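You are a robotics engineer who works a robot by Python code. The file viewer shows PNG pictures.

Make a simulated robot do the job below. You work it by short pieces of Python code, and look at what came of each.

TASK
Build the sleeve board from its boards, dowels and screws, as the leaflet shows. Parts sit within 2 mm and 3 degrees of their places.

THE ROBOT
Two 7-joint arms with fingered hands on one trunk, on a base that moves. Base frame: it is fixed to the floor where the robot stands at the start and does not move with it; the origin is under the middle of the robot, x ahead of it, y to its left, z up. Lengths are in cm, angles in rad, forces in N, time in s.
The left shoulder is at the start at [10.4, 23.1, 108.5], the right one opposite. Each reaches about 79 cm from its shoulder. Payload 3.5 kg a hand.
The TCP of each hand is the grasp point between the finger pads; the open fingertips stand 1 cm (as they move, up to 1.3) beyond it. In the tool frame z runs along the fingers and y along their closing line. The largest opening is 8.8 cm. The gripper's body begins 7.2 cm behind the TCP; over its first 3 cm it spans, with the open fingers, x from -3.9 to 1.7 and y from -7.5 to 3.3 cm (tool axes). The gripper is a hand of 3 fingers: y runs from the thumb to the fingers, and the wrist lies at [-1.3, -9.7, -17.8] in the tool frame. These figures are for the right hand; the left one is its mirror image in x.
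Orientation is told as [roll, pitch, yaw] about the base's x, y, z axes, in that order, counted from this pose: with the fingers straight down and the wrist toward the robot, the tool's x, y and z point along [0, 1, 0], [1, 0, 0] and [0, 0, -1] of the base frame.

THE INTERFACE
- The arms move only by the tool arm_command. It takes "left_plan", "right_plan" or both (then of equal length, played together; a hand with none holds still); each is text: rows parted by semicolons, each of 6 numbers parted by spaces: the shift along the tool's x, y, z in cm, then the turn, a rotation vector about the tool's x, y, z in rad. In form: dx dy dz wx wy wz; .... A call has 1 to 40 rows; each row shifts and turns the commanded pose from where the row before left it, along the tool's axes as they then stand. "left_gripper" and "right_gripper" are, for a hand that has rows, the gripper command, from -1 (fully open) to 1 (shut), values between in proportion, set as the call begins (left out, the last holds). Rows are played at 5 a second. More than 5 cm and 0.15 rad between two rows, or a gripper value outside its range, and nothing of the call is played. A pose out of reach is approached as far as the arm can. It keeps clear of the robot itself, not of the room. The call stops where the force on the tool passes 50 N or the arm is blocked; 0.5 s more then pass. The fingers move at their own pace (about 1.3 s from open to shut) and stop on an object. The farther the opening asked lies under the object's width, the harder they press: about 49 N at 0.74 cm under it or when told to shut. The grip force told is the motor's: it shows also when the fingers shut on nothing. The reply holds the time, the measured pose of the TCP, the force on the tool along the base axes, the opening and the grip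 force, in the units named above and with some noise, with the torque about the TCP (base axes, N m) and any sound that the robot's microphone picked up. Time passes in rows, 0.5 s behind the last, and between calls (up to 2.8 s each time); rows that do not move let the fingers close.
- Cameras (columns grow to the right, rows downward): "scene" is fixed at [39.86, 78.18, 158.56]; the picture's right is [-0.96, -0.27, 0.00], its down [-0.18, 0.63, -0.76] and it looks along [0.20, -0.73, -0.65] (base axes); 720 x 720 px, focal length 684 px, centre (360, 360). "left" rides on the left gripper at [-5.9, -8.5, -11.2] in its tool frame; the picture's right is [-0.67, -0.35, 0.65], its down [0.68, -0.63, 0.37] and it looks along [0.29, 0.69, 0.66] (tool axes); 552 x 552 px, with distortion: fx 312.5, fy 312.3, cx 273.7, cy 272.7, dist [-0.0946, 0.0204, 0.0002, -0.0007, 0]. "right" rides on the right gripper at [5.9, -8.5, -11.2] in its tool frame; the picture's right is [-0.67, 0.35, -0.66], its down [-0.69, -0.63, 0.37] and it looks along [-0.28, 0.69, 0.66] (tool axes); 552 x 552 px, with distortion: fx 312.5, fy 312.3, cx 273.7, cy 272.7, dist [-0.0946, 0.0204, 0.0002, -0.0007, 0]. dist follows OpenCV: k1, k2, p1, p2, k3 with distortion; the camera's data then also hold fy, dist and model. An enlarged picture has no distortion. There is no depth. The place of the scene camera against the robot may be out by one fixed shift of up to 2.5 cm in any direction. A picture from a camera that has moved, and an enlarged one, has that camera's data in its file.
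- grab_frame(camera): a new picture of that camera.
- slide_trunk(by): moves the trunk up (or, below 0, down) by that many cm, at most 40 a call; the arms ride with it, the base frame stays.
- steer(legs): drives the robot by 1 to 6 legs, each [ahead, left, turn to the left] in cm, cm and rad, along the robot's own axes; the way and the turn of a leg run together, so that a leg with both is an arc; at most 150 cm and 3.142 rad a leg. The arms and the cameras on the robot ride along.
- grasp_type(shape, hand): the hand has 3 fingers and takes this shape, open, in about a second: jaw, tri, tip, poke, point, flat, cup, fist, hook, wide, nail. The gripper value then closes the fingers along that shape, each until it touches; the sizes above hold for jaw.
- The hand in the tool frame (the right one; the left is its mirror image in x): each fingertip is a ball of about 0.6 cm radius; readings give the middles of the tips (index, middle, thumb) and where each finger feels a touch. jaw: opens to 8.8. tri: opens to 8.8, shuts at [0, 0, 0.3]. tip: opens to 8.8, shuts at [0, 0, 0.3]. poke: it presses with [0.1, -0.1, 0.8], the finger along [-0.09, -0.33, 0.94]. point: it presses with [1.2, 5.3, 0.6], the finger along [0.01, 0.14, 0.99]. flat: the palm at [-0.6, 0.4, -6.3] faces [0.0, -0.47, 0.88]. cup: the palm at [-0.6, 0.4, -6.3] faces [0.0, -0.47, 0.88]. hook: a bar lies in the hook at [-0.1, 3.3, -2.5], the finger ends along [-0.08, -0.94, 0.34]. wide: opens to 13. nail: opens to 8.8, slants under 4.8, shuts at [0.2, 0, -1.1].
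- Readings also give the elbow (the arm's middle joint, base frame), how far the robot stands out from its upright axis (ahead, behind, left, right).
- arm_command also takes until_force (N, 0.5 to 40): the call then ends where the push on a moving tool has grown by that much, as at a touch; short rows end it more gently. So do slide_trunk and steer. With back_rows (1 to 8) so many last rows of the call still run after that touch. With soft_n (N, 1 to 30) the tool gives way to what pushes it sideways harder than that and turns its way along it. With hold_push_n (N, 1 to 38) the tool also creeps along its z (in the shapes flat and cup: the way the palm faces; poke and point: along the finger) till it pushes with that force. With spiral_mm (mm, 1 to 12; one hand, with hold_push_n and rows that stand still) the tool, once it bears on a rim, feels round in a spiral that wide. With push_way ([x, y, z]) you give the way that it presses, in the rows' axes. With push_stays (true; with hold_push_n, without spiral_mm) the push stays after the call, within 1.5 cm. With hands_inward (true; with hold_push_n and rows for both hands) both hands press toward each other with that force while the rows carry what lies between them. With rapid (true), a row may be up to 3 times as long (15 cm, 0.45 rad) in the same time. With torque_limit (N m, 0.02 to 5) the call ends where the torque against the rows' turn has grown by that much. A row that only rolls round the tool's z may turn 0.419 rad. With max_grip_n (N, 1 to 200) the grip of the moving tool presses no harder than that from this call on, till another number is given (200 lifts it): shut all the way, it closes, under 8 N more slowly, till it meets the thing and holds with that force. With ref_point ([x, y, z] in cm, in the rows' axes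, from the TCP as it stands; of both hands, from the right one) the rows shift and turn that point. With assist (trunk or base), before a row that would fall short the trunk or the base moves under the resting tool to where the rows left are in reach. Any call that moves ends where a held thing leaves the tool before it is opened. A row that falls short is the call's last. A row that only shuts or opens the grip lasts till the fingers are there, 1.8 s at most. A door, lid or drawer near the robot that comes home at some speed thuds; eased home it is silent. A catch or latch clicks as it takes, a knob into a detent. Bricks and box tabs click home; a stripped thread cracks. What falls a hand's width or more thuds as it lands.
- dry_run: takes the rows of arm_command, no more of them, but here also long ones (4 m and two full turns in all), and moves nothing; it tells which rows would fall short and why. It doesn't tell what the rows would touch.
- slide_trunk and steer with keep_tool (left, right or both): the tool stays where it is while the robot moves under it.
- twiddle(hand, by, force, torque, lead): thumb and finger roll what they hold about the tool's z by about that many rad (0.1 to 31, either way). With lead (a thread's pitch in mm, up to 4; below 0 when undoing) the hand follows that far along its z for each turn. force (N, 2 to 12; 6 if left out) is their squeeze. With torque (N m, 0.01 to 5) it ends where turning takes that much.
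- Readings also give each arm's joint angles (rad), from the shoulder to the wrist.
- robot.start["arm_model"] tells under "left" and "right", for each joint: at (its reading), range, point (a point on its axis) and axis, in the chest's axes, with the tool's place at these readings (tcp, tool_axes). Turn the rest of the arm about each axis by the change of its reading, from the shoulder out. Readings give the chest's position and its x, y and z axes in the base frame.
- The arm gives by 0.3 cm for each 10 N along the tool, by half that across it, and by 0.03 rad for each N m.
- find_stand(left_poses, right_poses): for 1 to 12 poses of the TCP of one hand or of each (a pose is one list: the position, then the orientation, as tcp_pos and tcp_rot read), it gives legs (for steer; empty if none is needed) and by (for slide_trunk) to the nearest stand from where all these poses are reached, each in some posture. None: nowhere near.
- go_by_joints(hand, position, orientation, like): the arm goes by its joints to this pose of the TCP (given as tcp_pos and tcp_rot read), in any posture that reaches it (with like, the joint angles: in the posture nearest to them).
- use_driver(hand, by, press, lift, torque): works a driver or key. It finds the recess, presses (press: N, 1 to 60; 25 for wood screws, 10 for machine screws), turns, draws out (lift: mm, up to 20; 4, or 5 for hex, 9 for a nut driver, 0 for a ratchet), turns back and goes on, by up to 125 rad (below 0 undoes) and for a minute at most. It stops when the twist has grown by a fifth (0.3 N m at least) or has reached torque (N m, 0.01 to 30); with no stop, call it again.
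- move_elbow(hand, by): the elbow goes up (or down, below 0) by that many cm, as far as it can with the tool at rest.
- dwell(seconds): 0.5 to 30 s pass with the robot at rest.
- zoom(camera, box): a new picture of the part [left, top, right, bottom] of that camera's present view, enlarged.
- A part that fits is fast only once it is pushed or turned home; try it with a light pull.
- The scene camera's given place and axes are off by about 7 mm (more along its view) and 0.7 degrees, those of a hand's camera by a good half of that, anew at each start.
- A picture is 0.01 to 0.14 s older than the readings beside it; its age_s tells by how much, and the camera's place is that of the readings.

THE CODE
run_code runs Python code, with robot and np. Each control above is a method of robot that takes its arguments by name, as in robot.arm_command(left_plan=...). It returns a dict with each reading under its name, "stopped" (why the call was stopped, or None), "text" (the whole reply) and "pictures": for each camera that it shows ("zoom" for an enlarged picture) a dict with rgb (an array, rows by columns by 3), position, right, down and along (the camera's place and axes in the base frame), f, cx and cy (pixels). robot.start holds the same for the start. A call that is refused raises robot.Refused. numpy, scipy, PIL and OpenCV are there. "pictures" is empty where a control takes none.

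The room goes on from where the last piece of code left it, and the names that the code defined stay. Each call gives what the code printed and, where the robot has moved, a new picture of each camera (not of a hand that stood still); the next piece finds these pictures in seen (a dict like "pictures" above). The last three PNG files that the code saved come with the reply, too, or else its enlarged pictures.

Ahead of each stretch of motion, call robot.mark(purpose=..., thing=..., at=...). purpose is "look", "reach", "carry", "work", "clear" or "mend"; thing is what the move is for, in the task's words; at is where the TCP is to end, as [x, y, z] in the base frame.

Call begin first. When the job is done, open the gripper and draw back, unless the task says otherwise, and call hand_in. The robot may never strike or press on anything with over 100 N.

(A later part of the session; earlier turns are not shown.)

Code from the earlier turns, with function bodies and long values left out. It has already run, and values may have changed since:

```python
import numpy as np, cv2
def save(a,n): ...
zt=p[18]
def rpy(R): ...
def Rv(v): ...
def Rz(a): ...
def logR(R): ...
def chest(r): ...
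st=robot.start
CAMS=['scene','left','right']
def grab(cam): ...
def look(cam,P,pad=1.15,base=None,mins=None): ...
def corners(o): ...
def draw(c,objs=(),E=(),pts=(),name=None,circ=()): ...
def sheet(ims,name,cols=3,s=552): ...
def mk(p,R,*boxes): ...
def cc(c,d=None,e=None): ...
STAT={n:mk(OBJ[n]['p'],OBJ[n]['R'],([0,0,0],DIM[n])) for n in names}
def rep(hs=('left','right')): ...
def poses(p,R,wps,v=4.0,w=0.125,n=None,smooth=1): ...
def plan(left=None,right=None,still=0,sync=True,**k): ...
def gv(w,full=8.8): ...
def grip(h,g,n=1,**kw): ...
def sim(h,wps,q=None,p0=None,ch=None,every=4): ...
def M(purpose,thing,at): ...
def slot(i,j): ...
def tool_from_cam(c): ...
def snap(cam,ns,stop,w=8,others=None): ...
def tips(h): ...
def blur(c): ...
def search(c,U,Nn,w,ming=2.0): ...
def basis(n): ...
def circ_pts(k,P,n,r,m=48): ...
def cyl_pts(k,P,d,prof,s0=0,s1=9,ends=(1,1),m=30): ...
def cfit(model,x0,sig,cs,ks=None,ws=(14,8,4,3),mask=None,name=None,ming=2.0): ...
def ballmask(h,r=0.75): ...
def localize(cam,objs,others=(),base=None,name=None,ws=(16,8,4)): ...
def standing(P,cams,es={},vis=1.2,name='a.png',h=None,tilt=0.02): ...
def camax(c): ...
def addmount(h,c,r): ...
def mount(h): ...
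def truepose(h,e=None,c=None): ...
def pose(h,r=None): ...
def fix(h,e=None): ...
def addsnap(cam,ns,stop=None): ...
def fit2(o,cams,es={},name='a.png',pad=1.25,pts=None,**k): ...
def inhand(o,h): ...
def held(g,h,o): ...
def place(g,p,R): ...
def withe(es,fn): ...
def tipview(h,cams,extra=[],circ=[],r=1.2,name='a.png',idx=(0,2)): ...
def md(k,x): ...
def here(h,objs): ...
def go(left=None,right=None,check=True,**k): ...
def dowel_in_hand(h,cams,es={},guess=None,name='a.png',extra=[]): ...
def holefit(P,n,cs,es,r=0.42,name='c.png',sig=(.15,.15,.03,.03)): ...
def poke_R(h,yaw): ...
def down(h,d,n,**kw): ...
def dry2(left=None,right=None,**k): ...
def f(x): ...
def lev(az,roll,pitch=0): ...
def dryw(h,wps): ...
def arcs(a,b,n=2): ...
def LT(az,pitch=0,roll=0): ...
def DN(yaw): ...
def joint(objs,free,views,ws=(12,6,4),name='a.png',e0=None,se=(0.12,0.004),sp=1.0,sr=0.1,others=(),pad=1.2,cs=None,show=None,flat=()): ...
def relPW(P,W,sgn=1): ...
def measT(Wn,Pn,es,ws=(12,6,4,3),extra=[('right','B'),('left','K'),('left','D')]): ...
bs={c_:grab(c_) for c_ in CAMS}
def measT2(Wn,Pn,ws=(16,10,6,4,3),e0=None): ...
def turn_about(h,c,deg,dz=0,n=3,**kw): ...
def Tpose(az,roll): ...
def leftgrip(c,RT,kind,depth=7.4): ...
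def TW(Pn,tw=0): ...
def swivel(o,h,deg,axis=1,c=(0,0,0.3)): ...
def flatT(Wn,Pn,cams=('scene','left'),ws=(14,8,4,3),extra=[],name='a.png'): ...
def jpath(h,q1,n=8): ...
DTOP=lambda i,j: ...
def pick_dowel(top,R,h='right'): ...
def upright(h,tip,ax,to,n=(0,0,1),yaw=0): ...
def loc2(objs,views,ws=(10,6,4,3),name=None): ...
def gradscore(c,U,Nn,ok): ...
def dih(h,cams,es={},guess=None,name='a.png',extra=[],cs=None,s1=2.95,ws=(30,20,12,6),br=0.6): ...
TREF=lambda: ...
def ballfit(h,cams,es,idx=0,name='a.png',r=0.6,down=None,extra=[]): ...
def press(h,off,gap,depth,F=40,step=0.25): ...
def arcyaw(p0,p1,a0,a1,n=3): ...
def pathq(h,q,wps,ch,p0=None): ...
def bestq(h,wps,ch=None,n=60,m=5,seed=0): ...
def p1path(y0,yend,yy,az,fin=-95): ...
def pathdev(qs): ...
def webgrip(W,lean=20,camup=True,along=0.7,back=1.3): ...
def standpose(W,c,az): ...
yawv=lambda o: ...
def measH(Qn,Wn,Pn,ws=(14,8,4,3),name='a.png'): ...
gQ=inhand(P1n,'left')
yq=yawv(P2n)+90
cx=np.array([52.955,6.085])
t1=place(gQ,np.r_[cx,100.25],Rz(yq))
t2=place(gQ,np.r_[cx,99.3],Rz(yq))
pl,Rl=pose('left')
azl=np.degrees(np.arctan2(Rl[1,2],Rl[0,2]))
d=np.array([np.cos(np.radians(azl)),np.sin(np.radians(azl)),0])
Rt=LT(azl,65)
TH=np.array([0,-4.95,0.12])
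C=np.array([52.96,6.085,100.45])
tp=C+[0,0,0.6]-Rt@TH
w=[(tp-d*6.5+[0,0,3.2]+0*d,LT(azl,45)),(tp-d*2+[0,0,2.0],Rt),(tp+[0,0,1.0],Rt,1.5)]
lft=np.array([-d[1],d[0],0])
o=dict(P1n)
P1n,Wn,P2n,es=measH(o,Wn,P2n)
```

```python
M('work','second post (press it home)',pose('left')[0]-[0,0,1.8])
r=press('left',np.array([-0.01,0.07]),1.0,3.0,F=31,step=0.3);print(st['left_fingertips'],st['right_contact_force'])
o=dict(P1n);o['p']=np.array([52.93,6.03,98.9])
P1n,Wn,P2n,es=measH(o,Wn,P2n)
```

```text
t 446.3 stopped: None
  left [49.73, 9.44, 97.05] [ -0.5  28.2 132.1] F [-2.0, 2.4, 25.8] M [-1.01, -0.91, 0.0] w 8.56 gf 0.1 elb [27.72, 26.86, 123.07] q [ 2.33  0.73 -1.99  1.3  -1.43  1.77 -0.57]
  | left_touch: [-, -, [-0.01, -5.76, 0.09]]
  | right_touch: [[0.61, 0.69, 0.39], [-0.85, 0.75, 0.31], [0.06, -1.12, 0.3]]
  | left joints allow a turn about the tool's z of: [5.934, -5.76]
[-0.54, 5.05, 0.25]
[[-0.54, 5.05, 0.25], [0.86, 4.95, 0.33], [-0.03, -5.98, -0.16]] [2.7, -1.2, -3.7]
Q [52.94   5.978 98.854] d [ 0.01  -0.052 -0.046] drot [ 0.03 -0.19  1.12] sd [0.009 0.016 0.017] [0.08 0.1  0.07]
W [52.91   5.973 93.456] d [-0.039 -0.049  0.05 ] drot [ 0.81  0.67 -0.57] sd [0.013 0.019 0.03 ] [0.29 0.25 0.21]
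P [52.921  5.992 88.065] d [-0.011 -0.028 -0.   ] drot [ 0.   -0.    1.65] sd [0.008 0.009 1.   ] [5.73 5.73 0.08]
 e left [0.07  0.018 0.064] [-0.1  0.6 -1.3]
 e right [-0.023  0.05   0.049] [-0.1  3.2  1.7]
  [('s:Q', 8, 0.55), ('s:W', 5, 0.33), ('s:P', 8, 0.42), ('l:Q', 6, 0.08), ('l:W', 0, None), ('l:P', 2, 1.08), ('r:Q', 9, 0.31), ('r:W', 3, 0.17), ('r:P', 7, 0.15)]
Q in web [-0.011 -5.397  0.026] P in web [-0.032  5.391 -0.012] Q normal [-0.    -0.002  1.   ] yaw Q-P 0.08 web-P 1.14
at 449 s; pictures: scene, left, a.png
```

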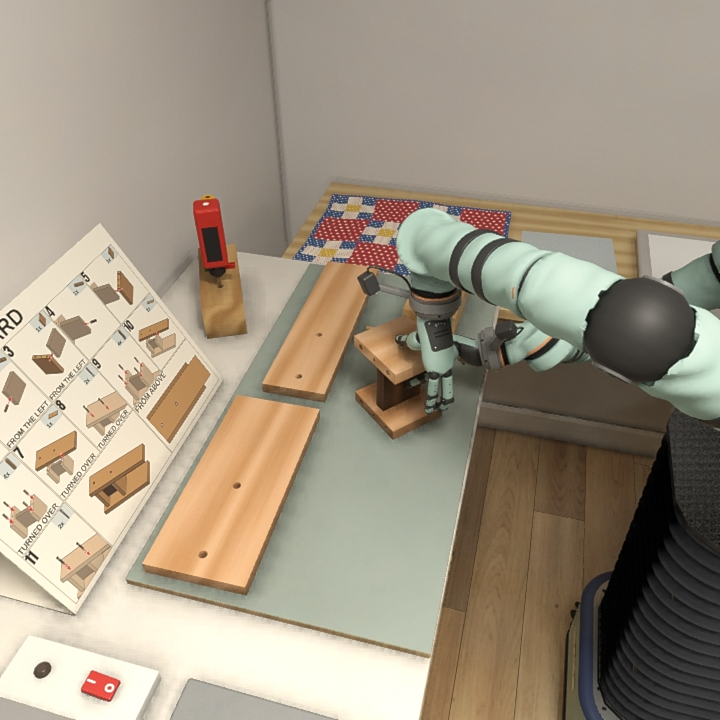

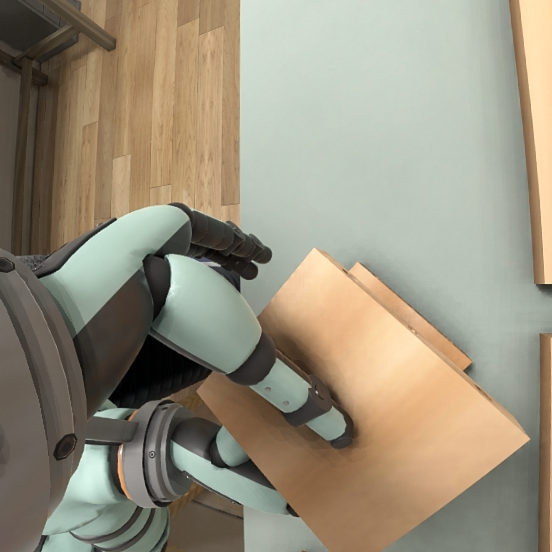

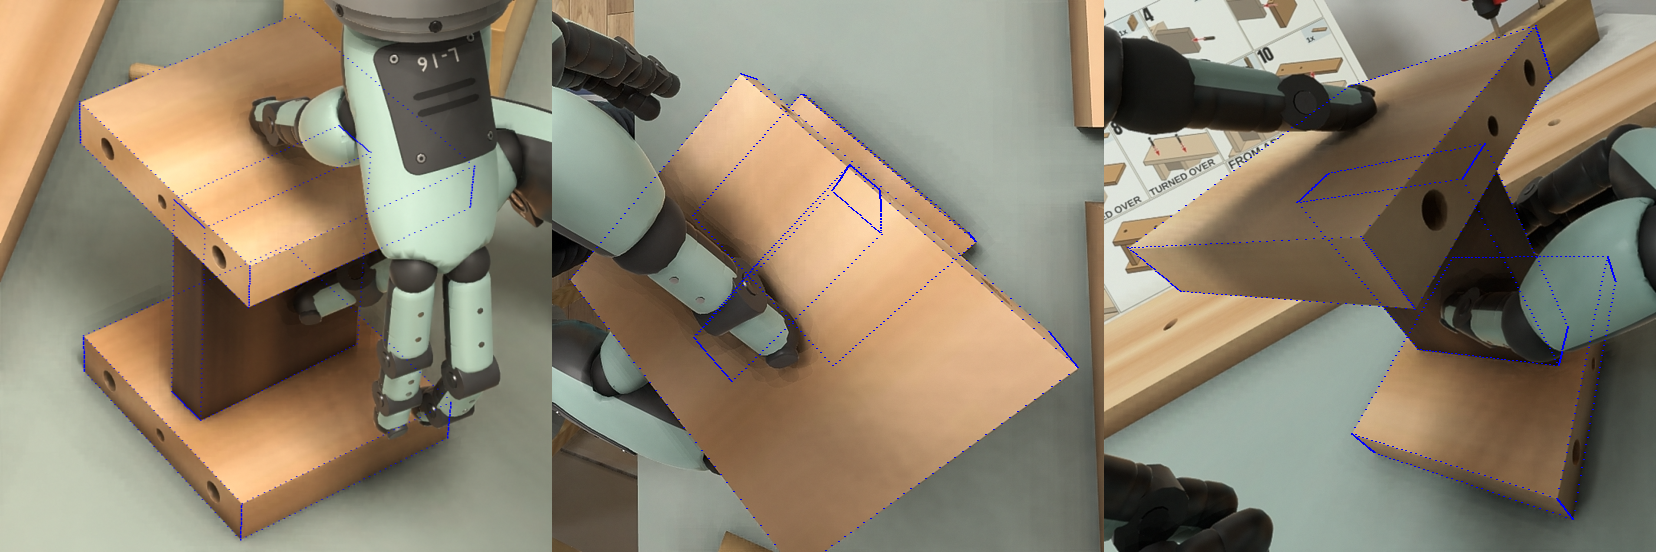

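```python
Wn=dict(Wn);Wn['p']=(P1n['p']+P2n['p'])/2;Wn['R']=Rz(1.1)@TW(P2n)['R']
fix('right',es['right']);gW=inhand(Wn,'right');gP=inhand(P2n,'right');gQ=inhand(P1n,'right');p,R=pose('right');pl,Rl=pose('left')
RHW=np.stack([[0,0,1.],[0,-1.,0],[1.,0,0]],1)
hp=place(gW,[53,13,zt+4.5+1.5],RHW);print(hp[0],np.degrees(rpy(hp[1])),np.degrees(np.linalg.norm(logR(R.T@hp[1]))))
sl=lambda a:R@Rv(logR(R.T@hp[1])*a)
wr=[(p+[0,0,3.5],R,1.8),(p+[0,2,6],sl(0.3)),(hp[0]+[0,-1,4],sl(0.85)),hp]
def lowest(gs,h,w): return [round(min(corners(dict(o,p=P_+R_@g[0],R=R_@g[1]))[:,2].min() for o,g in gs),1) for P_,R_ in poses(*pose(h),w)]
print(lowest([(P2n,gP),(P1n,gQ)],'right',wr));print(dryw('right',wr));sim('right',wr,every=4)
Rp2=poke_R('left',-90)
for tgt_ in ([48,30,106],):
    wl=[(pl+[0,0,3],Rl),(pl+[-2,10,6],Rl@Rv(logR(Rl.T@Rp2)*0.4)),(tgt_,Rp2)];print(dryw('left',wl));sim('left',wl,every=5)
chN=(chest(st)[0]+[11.2,15.6,0],chest(st)[1])
for yw in (-40,-65,-90,-115):
    print('poke yaw',yw);bestq('left',[([50,25,104],poke_R('left',yw))]+[([x_,y_,z_],poke_R('left',yw)) for x_,y_ in ((49.7,7.6),(56.3,7.6),(56.3,18.4),(49.7,18.4)) for z_ in (102,98,102)],ch=chN,n=30,m=3)
```

```text
est right [52.132  4.922 92.78 ] [ 67.45   0.83 -41.95] read [52.15, 4.93, 92.71]
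[53.093 12.321 94.502] [-22.534  -1.022  -0.831] 97.01987729409377
[np.float64(87.6), np.float64(88.9), np.float64(90.2), np.float64(90.5), np.float64(90.4), np.float64(90.4), np.float64(90.4), np.float64(90.2), np.float64(90.0), np.float64(89.9), np.float64(89.9), np.float64(90.0), np.float64(90.3), np.float64(90.6), np.float64(90.6), np.float64(89.7), np.float64(88.9), np.float64(88.6)]
right hand would fall short: row 3, 4 (row 3: the arm would meet the other arm; short by 2.5 cm and 0.506 rad; no clear posture reaches the last pose from here; it does with the base 10.0 cm ahead and 0.0 to the left; it does with the tool turned by [0.175, -0.175, 0.07] rad about the base axes; with assist the robot looks for a place from which the rows are in reach)
0 [52.   5.  94.7] q [ 1.01  0.19 -0.62  1.86  0.26 -1.65  2.62] elb [ 23. -23.  85.] wr [ 34.  -1. 101.] err 0.000
4 [52.1  6.4 98.1] q [ 1.21  0.13 -0.52  1.76  0.59 -1.97  2.36] elb [ 27. -20.  90.] wr [ 35.   1. 108.] err 0.000
8 [52.5  8.6 98.7] q [ 1.45  0.04 -0.49  1.47  0.85 -2.23  2.11] elb [ 29. -15.  96.] wr [ 38.   6. 113.] err 0.000
12 [53.  10.8 98.5] q [ 1.72 -0.05 -0.55  1.01  0.97 -2.27  1.81] elb [ 29. -10. 103.] wr [ 42.  13. 115.] err 0.000
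15 [53.1 12.3 94.5] q [ 1.96 -0.23 -0.71  0.41  0.94 -1.96  1.41] elb [ 25.  -4. 108.] wr [ 43.  18. 111.] err 0.000
every row is in reach
0 [ 49.6   9.9 100.2] q [ 2.37  0.72 -2.01  1.24 -1.42  1.87 -0.64] elb [ 27.  27. 124.] wr [ 49.   9. 120.] err 0.000
5 [ 48.4  16.  102. ] q [ 2.33  0.81 -2.08  1.07 -1.29  2.16 -0.49] elb [ 27.  30. 123.] wr [ 53.  18. 122.] err 0.000
10 [ 47.8  21.3 103.6] q [ 2.27  0.91 -2.13  0.91 -1.15  2.36 -0.23] elb [ 27.  33. 121.] wr [ 55.  28. 122.] err 0.000
15 [ 47.9  25.7 104.8] q [ 2.2   1.04 -2.15  0.84 -0.9   2.3   0.26] elb [ 26.  37. 120.] wr [ 54.  37. 120.] err 0.000
20 [ 48.  30. 106.] q [ 2.22  1.23 -2.2   0.94 -0.58  1.98  0.9 ] elb [ 22.  42. 120.] wr [ 51.  45. 119.] err 0.000
poke yaw -40
  marg 0.23 [ 1.12  0.5   0.    2.26  1.85 -2.34  1.28] -> [ 1.14  0.35 -0.18  2.25  1.62 -2.31  1.31] elbmin 87 sing 1.97
  marg 0.23 [ 1.15  0.82 -0.18  2.27  1.75 -1.88  1.18] -> [ 1.24  0.71 -0.4   2.26  1.55 -1.85  1.3 ] elbmin 93 sing 1.70
  marg 0.22 [ 1.21  1.03 -0.33  2.27  1.7  -1.6   1.14] -> [ 1.34  0.89 -0.56  2.27  1.51 -1.61  1.31] elbmin 98 sing 1.48
poke yaw -65
  marg 0.43 [ 1.13  0.81 -0.13  2.05  2.07 -1.75  0.61] -> [ 1.19  0.68 -0.29  2.06  1.86 -1.69  0.69] elbmin 92 sing 1.58
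  marg 0.42 [ 1.23  1.11 -0.41  2.05  2.09 -1.33  0.42] -> [ 1.34  0.97 -0.58  2.07  1.87 -1.26  0.57] elbmin 100 sing 1.22
  marg 0.38 [ 2.54  1.41 -2.16  2.07 -0.49  0.47  2.29] -> [ 2.51  1.21 -2.12  2.09 -0.47  0.24  2.47] elbmin 122 sing 0.00
poke yaw -90
  marg 0.67 [ 1.98  1.34 -1.5   1.8  -0.7   1.07  1.88] -> [ 1.99  1.18 -1.51  1.82 -0.72  0.88  2.04] elbmin 114 sing 0.67
  marg 0.54 [ 1.63  1.27 -1.01  1.79 -1.04  1.22  2.06] -> [ 1.68  1.11 -1.08  1.81 -1.12  1.06  2.24] elbmin 109 sing 0.89
  marg 0.51 [ 1.23  0.8  -0.22  1.77  2.48 -1.87  0.2 ] -> [ 1.26  0.64 -0.31  1.79  2.28 -1.78  0.23] elbmin 94 sing 1.67
poke yaw -115
  marg 0.81 [ 1.94  1.13 -1.44  1.5  -0.81  1.63  1.37] -> [ 1.94  0.98 -1.44  1.5  -0.77  1.45  1.49] elbmin 113 sing 1.29
  marg 0.80 [ 1.51  0.93 -0.68  1.48 -1.41  1.93  1.59] -> [ 1.53  0.78 -0.73  1.48 -1.43  1.78  1.71] elbmin 102 sing 1.65
  marg 0.50 [ 2.35  1.06 -2.1   1.49 -0.38  1.57  1.05] -> [ 2.33  0.92 -2.06  1.49 -0.27  1.4   1.13] elbmin 117 sing 1.25
at 451 s; pictures: scene
```

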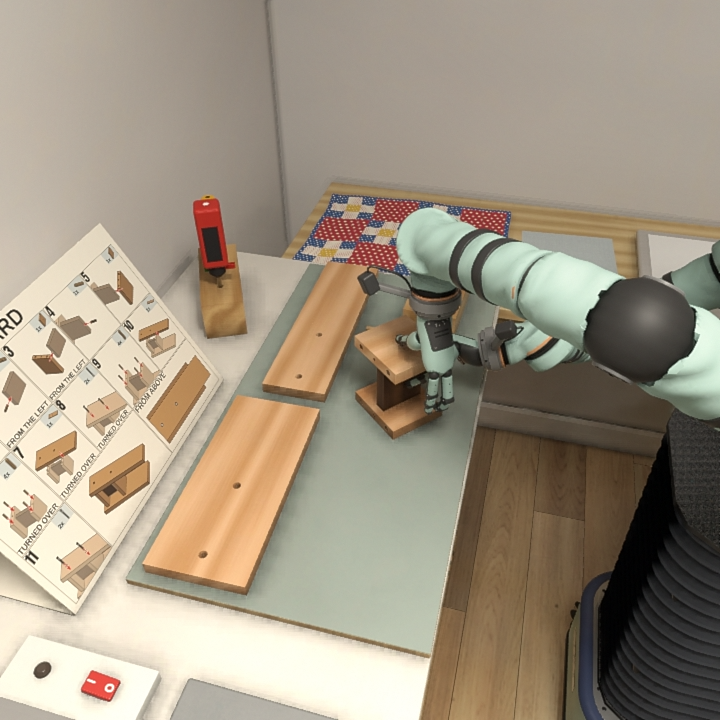

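```python
Rp2=poke_R('left',-108);M('clear','second post',[43,28,106])
r=go(left=[(pl+[0,0,2.5],Rl,1.5),(pl+[-3,10,7],Rl@Rv(logR(Rl.T@Rp2)*0.4)),([43,28,106],Rp2)])
hp=place(gW,[52,12,zt+4.5+1.5],RHW);p,R=pose('right')
wr=[(p+[0,0,3.5],R,1.8),(p+[0,2,6],sl(0.3)),(hp[0]+[0,-1,4],sl(0.85)),hp]
M('carry','H of web and posts (stand it on the hole edges)',hp[0]-[0,0,1.5])
r=go(right=wr);fix('right');fix('left')
oQ,oW,oP=held(gQ,'right',P1n),held(gW,'right',Wn),held(gP,'right',P2n)
def fitH(Qn,Wn,Pn,ws=(20,12,6,4,3),name='a.png',cams=CAMS,stat={},sv=[]):
    pts=np.concatenate([corners(Qn),corners(Wn),corners(Pn)])
    cs={c_:look(c_,pts,1.08,base=bs['scene'] if c_=='scene' else None) for c_ in cams}
    vs=[(c_,n_) for c_ in cams for n_ in 'QWP'];cl=[cs[c_] for c_,n_ in vs]+[look(c_,corners(stat[n_]),1.2) for c_,n_ in sv]
    O,es=joint({'Q':Qn,'W':Wn,'P':Pn,**stat},['Q','W','P'],vs+sv,cs=cl,ws=ws,se=(0.08,0.002),name=None)
    if name: sheet(withe(es,lambda:[draw(c_,[O[n_] for n_ in 'QWP']) for c_ in cs.values()]),name)
    Q,W,P=O['Q'],O['W'],O['P'];ax=P['p']-Q['p'];L=np.linalg.norm(ax);ax/=L
    tw=lambda o,k:np.degrees(np.arcsin(np.clip(np.cross(P['R'][:,1],o['R'][:,k]*np.sign(o['R'][:,k]@P['R'][:,1]))@ax,-1,1))).round(2)
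    print('post spacing %.3f'%L,'axis',ax,'twist Q',tw(Q,1),'web',tw(W,0),'P v',P['R'][:,1])
    return Q,W,P,es
P1n,Wn,P2n,es=fitH(oQ,oW,oP)
```

```text
rows 22
t 455.7 stopped: None
  left [43.42, 27.77, 105.81] [  -8.   -17.8 -105.9] F [0.3, 0.0, -0.9] M [0.02, 0.04, -0.02] w 7.97 gf 0.1 elb [21.93, 41.85, 120.75] q [ 2.25  1.25 -2.12  1.09 -0.82  2.19  0.73]
  | right_touch: [[0.29, 0.71, 0.44], [-0.94, 0.73, 0.32], [-0.1, -1.05, 0.37]]
  | left joints allow a turn about the tool's z of: [0.349, -1.571]
rows 18
t 460.3 stopped: None
  right [52.23, 11.43, 94.51] [-22.6  -0.9  -0.8] F [-1.0, 0.1, -3.5] M [-0.03, -0.02, 0.03] w 0.86 gf 15.9 elb [27.47, -7.91, 106.97] q [ 1.9  -0.07 -0.94  0.73  1.28 -2.16  1.64]
  | right_touch: [[0.28, 0.72, 0.46], [-1.04, 0.71, 0.31], [0.02, -1.16, 0.3]]
  | right joints allow a turn about the tool's z of: [0.0, -1.222]
est right [52.18  11.468 94.501] [-22.6   -0.89  -0.8 ] read [52.23, 11.43, 94.51]
est left [ 43.648  27.756 105.83 ] [  -8.04  -17.72 -105.94] read [43.58, 27.68, 105.85]
Q [52.829 16.527 92.066] d [ 0.737 -1.014 -1.102] drot [ 5.09 -2.66  3.63] sd [0.103 0.094 0.108] [0.43 0.48 0.49]
W [52.248 12.161 93.162] d [ 0.166  0.015 -0.012] drot [-3.88  1.26  5.38] sd [0.707 0.994 0.463] [3.25 3.27 3.76]
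P [51.95   7.541 94.064] d [-0.124  0.789  0.883] drot [ 0.16 -0.43  1.9 ] sd [0.032 0.078 0.094] [0.98 0.28 0.44]
 e left [0.072 0.029 0.037] [-0.1  1.2 -1. ]
 e right [ 0.157 -0.132  0.062] [1.3 1.7 0.6]
  [('s:Q', 0, None), ('s:W', 0, None), ('s:P', 2, 0.24), ('l:Q', 3, 0.37), ('l:W', 0, None), ('l:P', 2, 1.29), ('r:Q', 4, 0.44), ('r:W', 2, 0.15), ('r:P', 3, 0.22)]
post spacing 9.247 axis [-0.095 -0.972  0.216] twist Q 1.47 web -2.15 P v [-0.024 -0.002  1.   ]
at 463 s; pictures: scene, right, left, a.png
```

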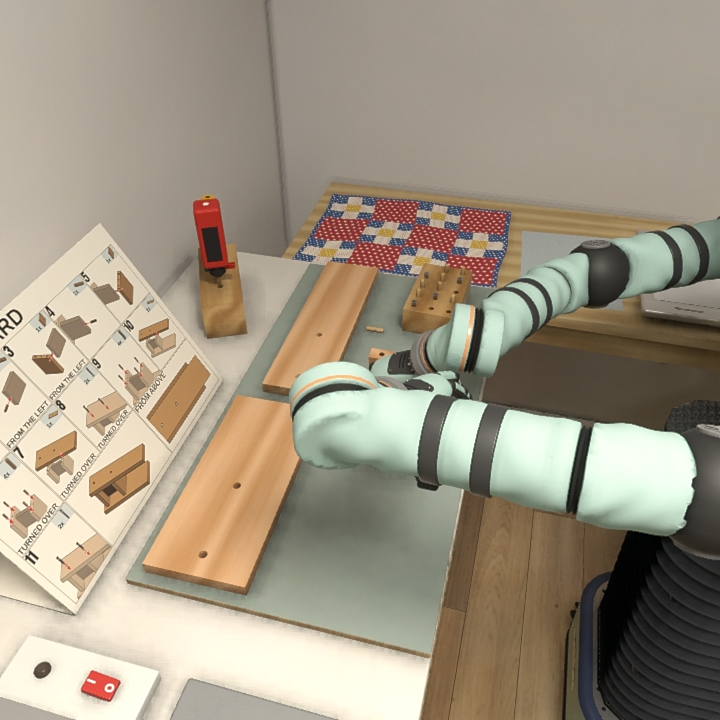

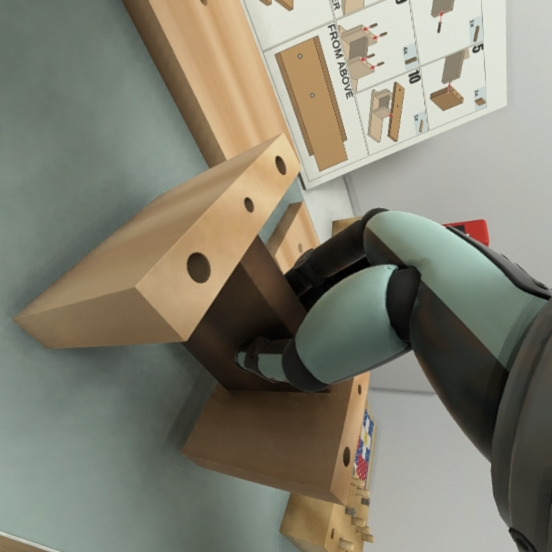

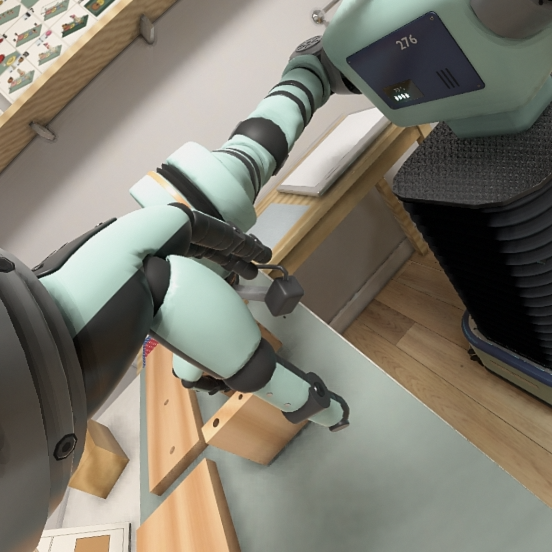

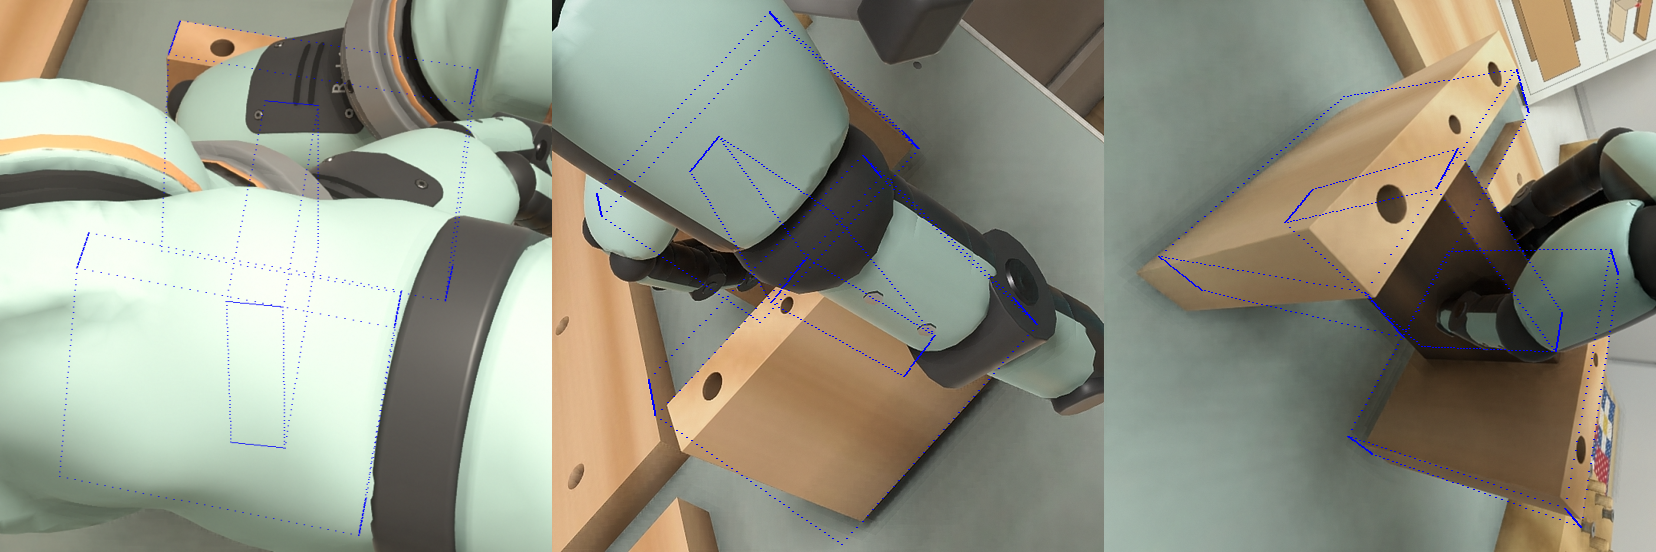

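```python
import inspect
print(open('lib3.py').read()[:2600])
import dis
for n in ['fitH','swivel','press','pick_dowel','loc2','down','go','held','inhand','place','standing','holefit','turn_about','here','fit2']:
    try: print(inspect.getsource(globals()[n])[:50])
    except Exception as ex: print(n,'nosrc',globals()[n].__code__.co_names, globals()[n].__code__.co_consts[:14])
ims=[grab(c) for c in CAMS]
save(ims[0],'a.png'); sheet([ims[1]['rgb'],ims[2]['rgb']],'b.png',2)
```

```text
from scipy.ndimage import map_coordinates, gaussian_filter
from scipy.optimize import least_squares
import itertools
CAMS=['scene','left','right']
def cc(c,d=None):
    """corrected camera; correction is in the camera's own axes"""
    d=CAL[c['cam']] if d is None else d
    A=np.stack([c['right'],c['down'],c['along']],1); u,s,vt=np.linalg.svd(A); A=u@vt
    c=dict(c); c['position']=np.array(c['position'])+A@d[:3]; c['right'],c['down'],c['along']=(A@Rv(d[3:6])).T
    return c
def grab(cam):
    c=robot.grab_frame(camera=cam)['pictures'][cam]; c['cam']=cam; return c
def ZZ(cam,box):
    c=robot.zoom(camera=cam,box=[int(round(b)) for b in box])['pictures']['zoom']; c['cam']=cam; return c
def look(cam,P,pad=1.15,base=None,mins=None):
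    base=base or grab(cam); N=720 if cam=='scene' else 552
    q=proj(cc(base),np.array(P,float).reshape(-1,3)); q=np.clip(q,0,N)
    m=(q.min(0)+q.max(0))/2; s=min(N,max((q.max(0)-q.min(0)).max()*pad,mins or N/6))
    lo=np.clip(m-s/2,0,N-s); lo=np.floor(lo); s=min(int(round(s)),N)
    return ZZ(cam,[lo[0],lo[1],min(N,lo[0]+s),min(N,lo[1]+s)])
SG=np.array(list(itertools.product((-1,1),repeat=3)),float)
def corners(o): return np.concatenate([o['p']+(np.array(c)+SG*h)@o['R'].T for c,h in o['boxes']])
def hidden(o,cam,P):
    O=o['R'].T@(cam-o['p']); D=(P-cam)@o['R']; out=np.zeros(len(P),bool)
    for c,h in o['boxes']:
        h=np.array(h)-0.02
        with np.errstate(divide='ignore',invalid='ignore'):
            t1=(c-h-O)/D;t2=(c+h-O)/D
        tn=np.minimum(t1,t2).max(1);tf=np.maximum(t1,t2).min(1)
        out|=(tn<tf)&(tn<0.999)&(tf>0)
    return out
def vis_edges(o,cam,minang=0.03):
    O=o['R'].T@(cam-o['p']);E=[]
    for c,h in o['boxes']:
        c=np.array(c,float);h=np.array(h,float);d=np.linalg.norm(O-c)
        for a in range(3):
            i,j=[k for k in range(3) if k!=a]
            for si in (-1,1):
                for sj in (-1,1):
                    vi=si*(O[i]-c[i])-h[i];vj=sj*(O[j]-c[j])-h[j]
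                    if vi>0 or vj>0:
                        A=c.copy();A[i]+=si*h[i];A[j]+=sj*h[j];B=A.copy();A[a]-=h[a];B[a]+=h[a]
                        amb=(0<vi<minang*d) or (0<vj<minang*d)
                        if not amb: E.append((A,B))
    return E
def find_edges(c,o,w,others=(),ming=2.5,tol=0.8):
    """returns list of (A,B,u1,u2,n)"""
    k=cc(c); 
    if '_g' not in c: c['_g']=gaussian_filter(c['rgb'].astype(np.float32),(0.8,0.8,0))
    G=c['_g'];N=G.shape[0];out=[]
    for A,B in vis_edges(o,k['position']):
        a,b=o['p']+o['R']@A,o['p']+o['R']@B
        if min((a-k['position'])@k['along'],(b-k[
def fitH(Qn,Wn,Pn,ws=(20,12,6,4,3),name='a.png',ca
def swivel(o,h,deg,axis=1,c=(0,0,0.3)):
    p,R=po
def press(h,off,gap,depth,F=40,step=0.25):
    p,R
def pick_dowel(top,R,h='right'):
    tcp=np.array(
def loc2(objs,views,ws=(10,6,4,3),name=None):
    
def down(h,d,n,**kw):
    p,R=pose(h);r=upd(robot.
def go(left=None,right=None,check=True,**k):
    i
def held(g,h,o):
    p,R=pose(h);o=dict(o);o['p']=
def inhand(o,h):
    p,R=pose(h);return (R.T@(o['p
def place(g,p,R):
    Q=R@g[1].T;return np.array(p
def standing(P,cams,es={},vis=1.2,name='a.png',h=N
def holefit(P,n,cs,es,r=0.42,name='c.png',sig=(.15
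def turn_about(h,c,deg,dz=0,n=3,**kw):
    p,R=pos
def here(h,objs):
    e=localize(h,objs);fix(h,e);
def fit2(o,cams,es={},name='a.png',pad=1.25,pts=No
at 466 s; pictures: a.png, b.png
```

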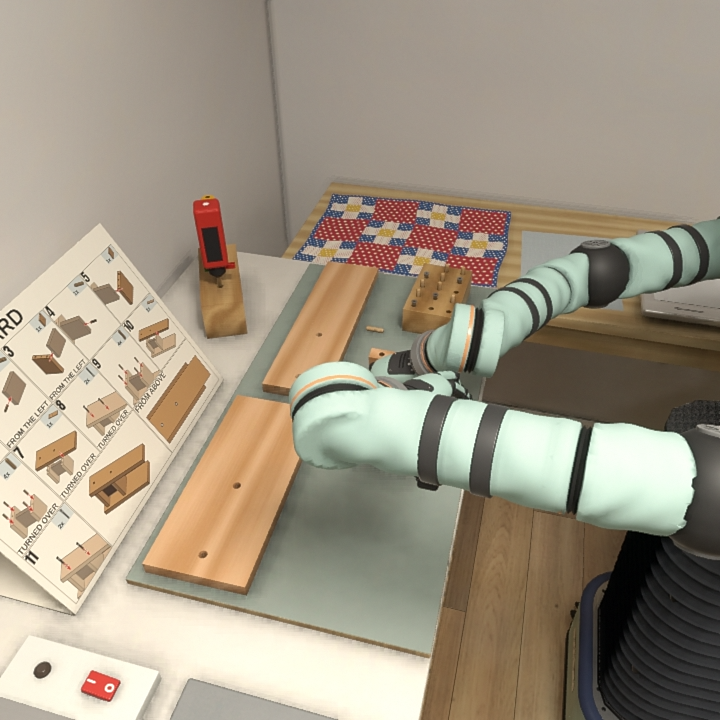

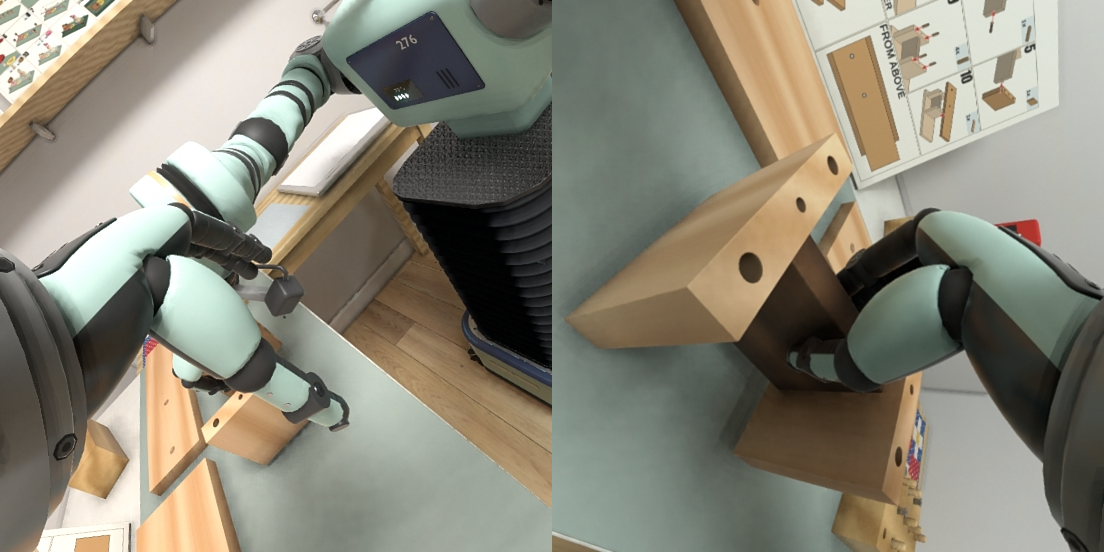

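```python
rep()
cR=grab('right');cL=grab('left')
def ov(deg,c): return draw(c,[swivel(held(g,'right',o_),'right',deg) for g,o_ in ((gQ,oQ),(gW,oW),(gP,oP))])
sheet([ov(d_,cR) for d_ in (-10,0,10)]+[ov(d_,cL) for d_ in (-10,0,10)],'a.png',3)
print(oQ['p'],oW['p'],oP['p'])
```

```text
t 460.3 stopped: None
  left [43.58, 27.68, 105.85] [  -8.   -17.8 -105.9] F [-0.3, -0.1, 0.7] M [0.04, 0.0, -0.02] w 7.97 gf 0.0 elb [22.09, 41.71, 120.81] q [ 2.24  1.24 -2.12  1.09 -0.82  2.19  0.72]
  right [52.23, 11.43, 94.51] [-22.6  -0.9  -0.8] F [-1.0, 0.1, -3.5] M [-0.03, -0.02, 0.03] w 0.86 gf 15.9 elb [27.47, -7.91, 106.97] q [ 1.9  -0.07 -0.94  0.73  1.28 -2.16  1.64]
  | right_touch: [[0.28, 0.72, 0.46], [-1.04, 0.71, 0.31], [0.02, -1.16, 0.3]]
  | right joints allow a turn about the tool's z of: [0.0, -1.222]
[52.092 17.54  93.167] [52.083 12.146 93.174] [52.074  6.752 93.181]
at 469 s; pictures: a.png
```

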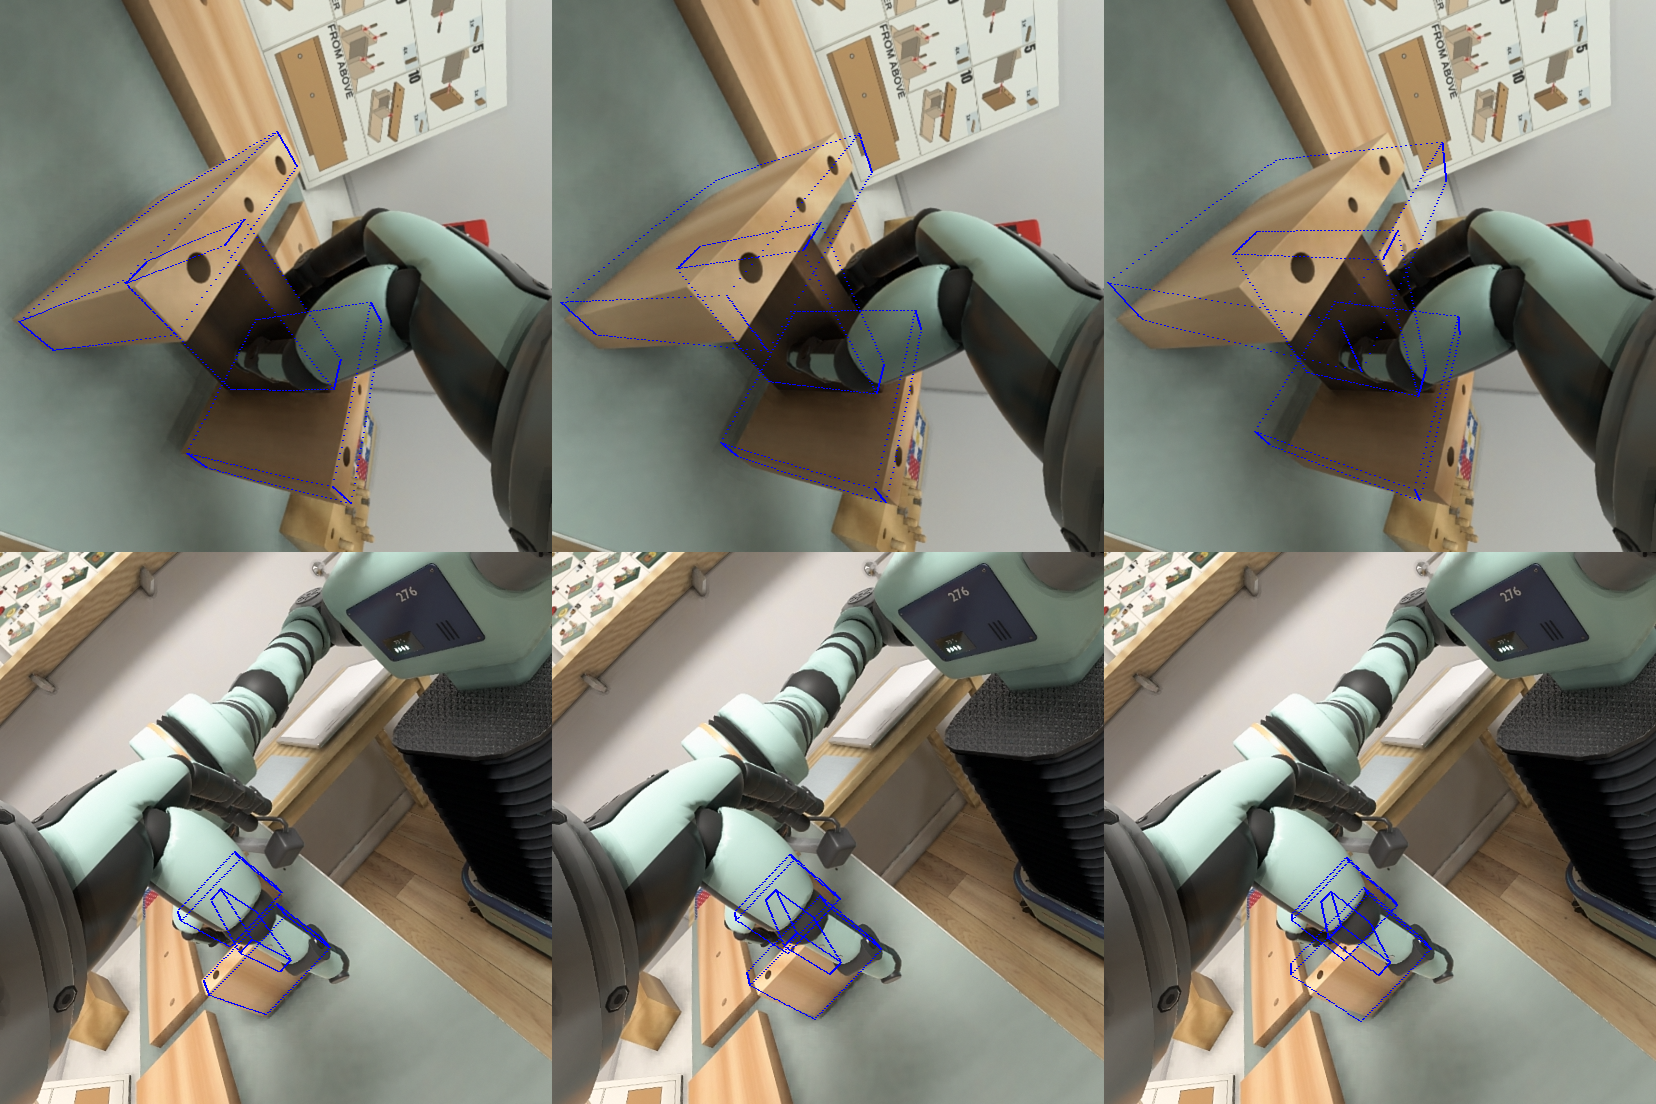

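```python
Q0,W0,P0=[swivel(held(g,'right',o_),'right',-9.3) for g,o_ in ((gQ,oQ),(gW,oW),(gP,oP))]
P1n,Wn,P2n,es=fitH(Q0,W0,P0,ws=(12,8,5,3),cams=['left','right'])
for o_ in (P1n,Wn,P2n): print(o_['R'].round(3).tolist(), corners(o_)[:,2].min()-zt)
```

```text
Q [52.009 17.445 92.4  ] d [-0.094  0.156  0.219] drot [2.01 0.45 0.28] sd [0.065 0.065 0.064] [0.12 0.12 0.13]
W [52.018 11.973 93.103] d [-0.063  0.006  0.044] drot [ 1.86 -0.17 -0.22] sd [0.098 0.992 0.169] [1.38 0.62 1.33]
P [52.036  6.741 93.754] d [-0.024  0.097 -0.184] drot [2.05 0.06 0.24] sd [0.071 0.1   0.079] [0.43 0.17 0.36]
 e left [-0.006 -0.059  0.028] [2.2 1.5 0.3]
 e right [-0.027 -0.056  0.021] [ 1.9  0.5 -0.8]
  [('l:Q', 7, 0.19), ('l:W', 0, None), ('l:P', 3, 0.48), ('r:Q', 9, 0.14), ('r:W', 3, 0.37), ('r:P', 7, 0.11)]
post spacing 10.790 axis [ 0.002 -0.992  0.126] twist Q -0.46 web -0.94 P v [-0.014  0.127  0.992]
[[1.0, 0.006, -0.003], [0.004, -0.126, 0.992], [0.005, -0.992, -0.126]] 0.620348628284134
[[0.002, -0.006, 1.0], [0.131, -0.991, -0.006], [0.991, 0.131, -0.002]] 1.9028833569282
[[1.0, -0.014, 0.002], [0.004, 0.127, -0.992], [0.013, 0.992, 0.127]] 1.9340287289029447
at 472 s; pictures: a.png
```

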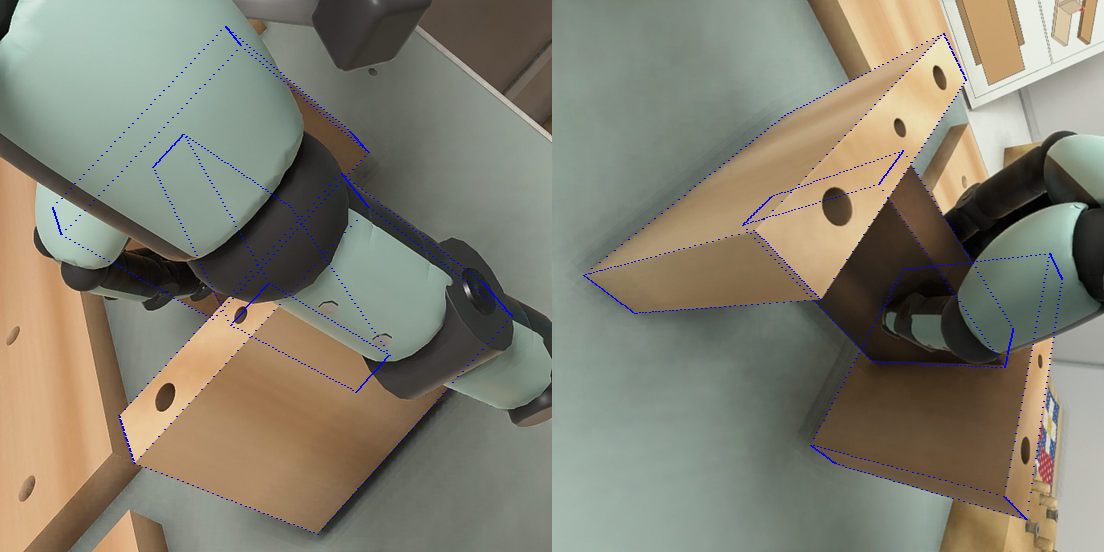

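```python
def mkH(Q,P):
    """rigid H: R columns = across(x), along(y: P->Q), up"""
    ay=Q['p']-P['p'];ay/=np.linalg.norm(ay)
    up=Q['R'][:,1]*np.sign(Q['R'][2,1])+P['R'][:,1]*np.sign(P['R'][2,1]);up-=ay*(up@ay);up/=np.linalg.norm(up)
    return mk((Q['p']+P['p'])/2,np.stack([np.cross(ay,up),ay,up],1),((0,5.4,0),(10,1.8,9)),((0,-5.4,0),(10,1.8,9)),((0,0,0),(1.8,9,7)))
H=mkH(P1n,P2n);gH=inhand(H,'right');print(H['p'],np.degrees(logR(H['R'])))
p1,R1=place(gH,[52,12,zt+4.5+0.5],np.eye(3));print(p1,np.degrees(rpy(R1)))
M('carry','H of web and posts',p1-[0,0,0.5])
go(right=[(p1,R1,0.5)],w=0.04)
down('right',1.0,8,until_force=3.0)
```

```text
[52.023 12.093 93.077] [-7.21  -0.556  0.178]
[52.168 11.201 93.508] [-15.396  -0.217  -1.051]
rows 6
t 474.3 stopped: None
  right [52.27, 11.32, 93.3] [-15.5  -0.3  -1. ] F [0.1, -0.7, -3.0] M [-0.01, -0.01, -0.01] w 0.86 gf 15.8 elb [29.16, -10.79, 106.7] q [ 1.87  0.04 -1.02  0.89  1.38 -2.11  1.75]
  | right_touch: [[0.3, 0.72, 0.38], [-1.07, 0.66, 0.31], [-0.12, -1.08, 0.23]]
  | right joints allow a turn about the tool's z of: [0.175, -1.396]
[52.31, 11.26, 92.94] [-0.1, -0.6, -2.3] [[0.25, 0.71, 0.44], [-1.01, 0.76, 0.33], [-0.08, -1.04, 0.27]] [0.25, 1.01, 0.43] stopped in row 5 (right hand): the force on the tool changed by as much as was asked; the commanded pose now lies on the row's line, as far along as the tool got []
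at 476 s; pictures: scene, right
```

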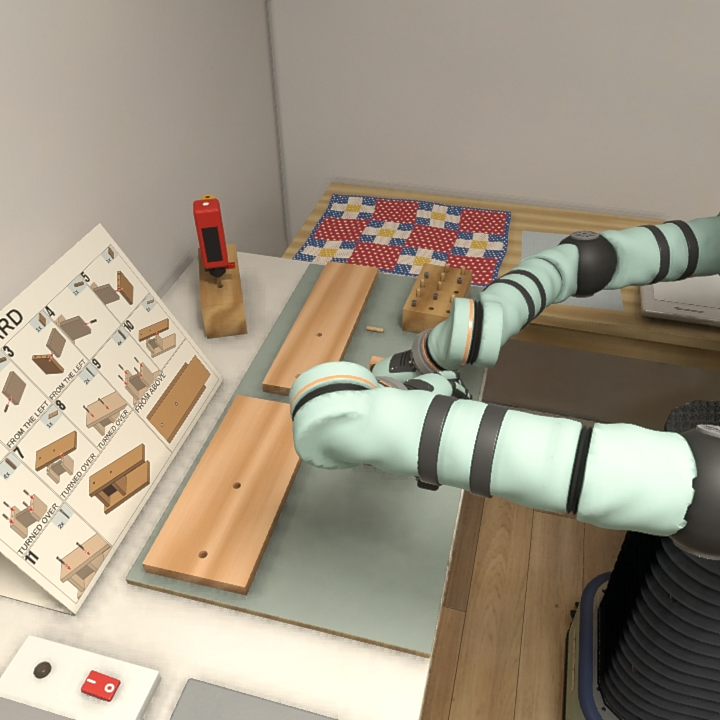

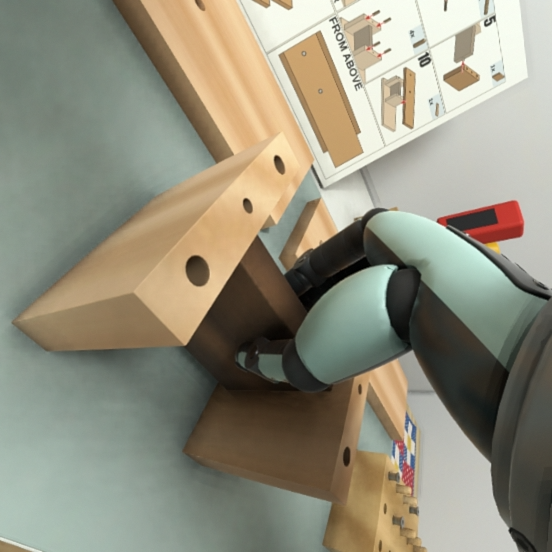

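```python
M('clear','H of web and posts',pose('right')[0]+[0,-2,8])
grip('right',gv(4.0),n=3)
H=mk([52.08,12.05,zt+4.5],np.eye(3),((0,5.4,0),(10,1.8,9)),((0,-5.4,0),(10,1.8,9)),((0,0,0),(1.8,9,7)))
def parts(H):
    ex,ey,ez=H['R'].T
    Q=dict(oQ);Q['p']=H['p']+5.4*ey;Q['R']=np.stack([ex,ez,-ey],1)
    P=dict(oP);P['p']=H['p']-5.4*ey;P['R']=np.stack([ex,ez,-ey],1)
    W=dict(oW);W['p']=H['p'].copy();W['R']=np.stack([ez,-ey,ex],1)
    return Q,W,P
P1n,Wn,P2n,es=fitH(*parts(H),ws=(14,8,5,3),cams=['left','right'],stat={'B':STAT['B'],'T':STAT['T']},sv=[('left','B'),('right','B')])
```

```text
t 479.0 stopped: None
  right [52.25, 11.23, 93.04] [-15.5  -0.3  -1. ] F [0.0, -0.2, 0.2] M [0.0, 0.02, 0.01] w 3.88 gf 0.1 elb [29.41, -10.75, 106.32] q [ 1.86  0.04 -1.02  0.9   1.38 -2.1   1.75]
  | right joints allow a turn about the tool's z of: [0.175, -1.396]
  tips [[0.54, 2.61, 0.35], [-1.02, 2.61, 0.4], [0.01, -2.74, 0.25]]
Q [51.995 17.288 91.686] d [-0.085 -0.162  0.01 ] drot [-0.31 -0.66  0.46] sd [0.039 0.038 0.04 ] [0.12 0.11 0.12]
W [52.046 12.05  91.699] d [-0.034 -0.     0.023] drot [-0.16  3.13  0.13] sd [0.076 1.    0.081] [1.56 0.54 1.82]
P [51.876  6.729 91.806] d [-0.204  0.079  0.131] drot [ 0.38 -1.24  5.07] sd [0.046 0.115 0.073] [0.51 0.18 0.53]
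 e left [-0.016 -0.049  0.082] [ 1.4  0.2 -1.1]
 e right [-0.07   0.012 -0.07 ] [-0.1  0.8  0.6]
  [('l:Q', 7, 0.25), ('l:W', 0, None), ('l:P', 2, 0.2), ('r:Q', 9, 0.23), ('r:W', 3, 0.06), ('r:P', 5, 0.28), ('l:B', 4, 0.23), ('r:B', 4, 0.14)]
post spacing 10.560 axis [-0.011 -1.     0.011] twist Q -0.55 web -4.34 P v [-0.021 -0.008  1.   ]
at 483 s; pictures: scene, right, a.png
```

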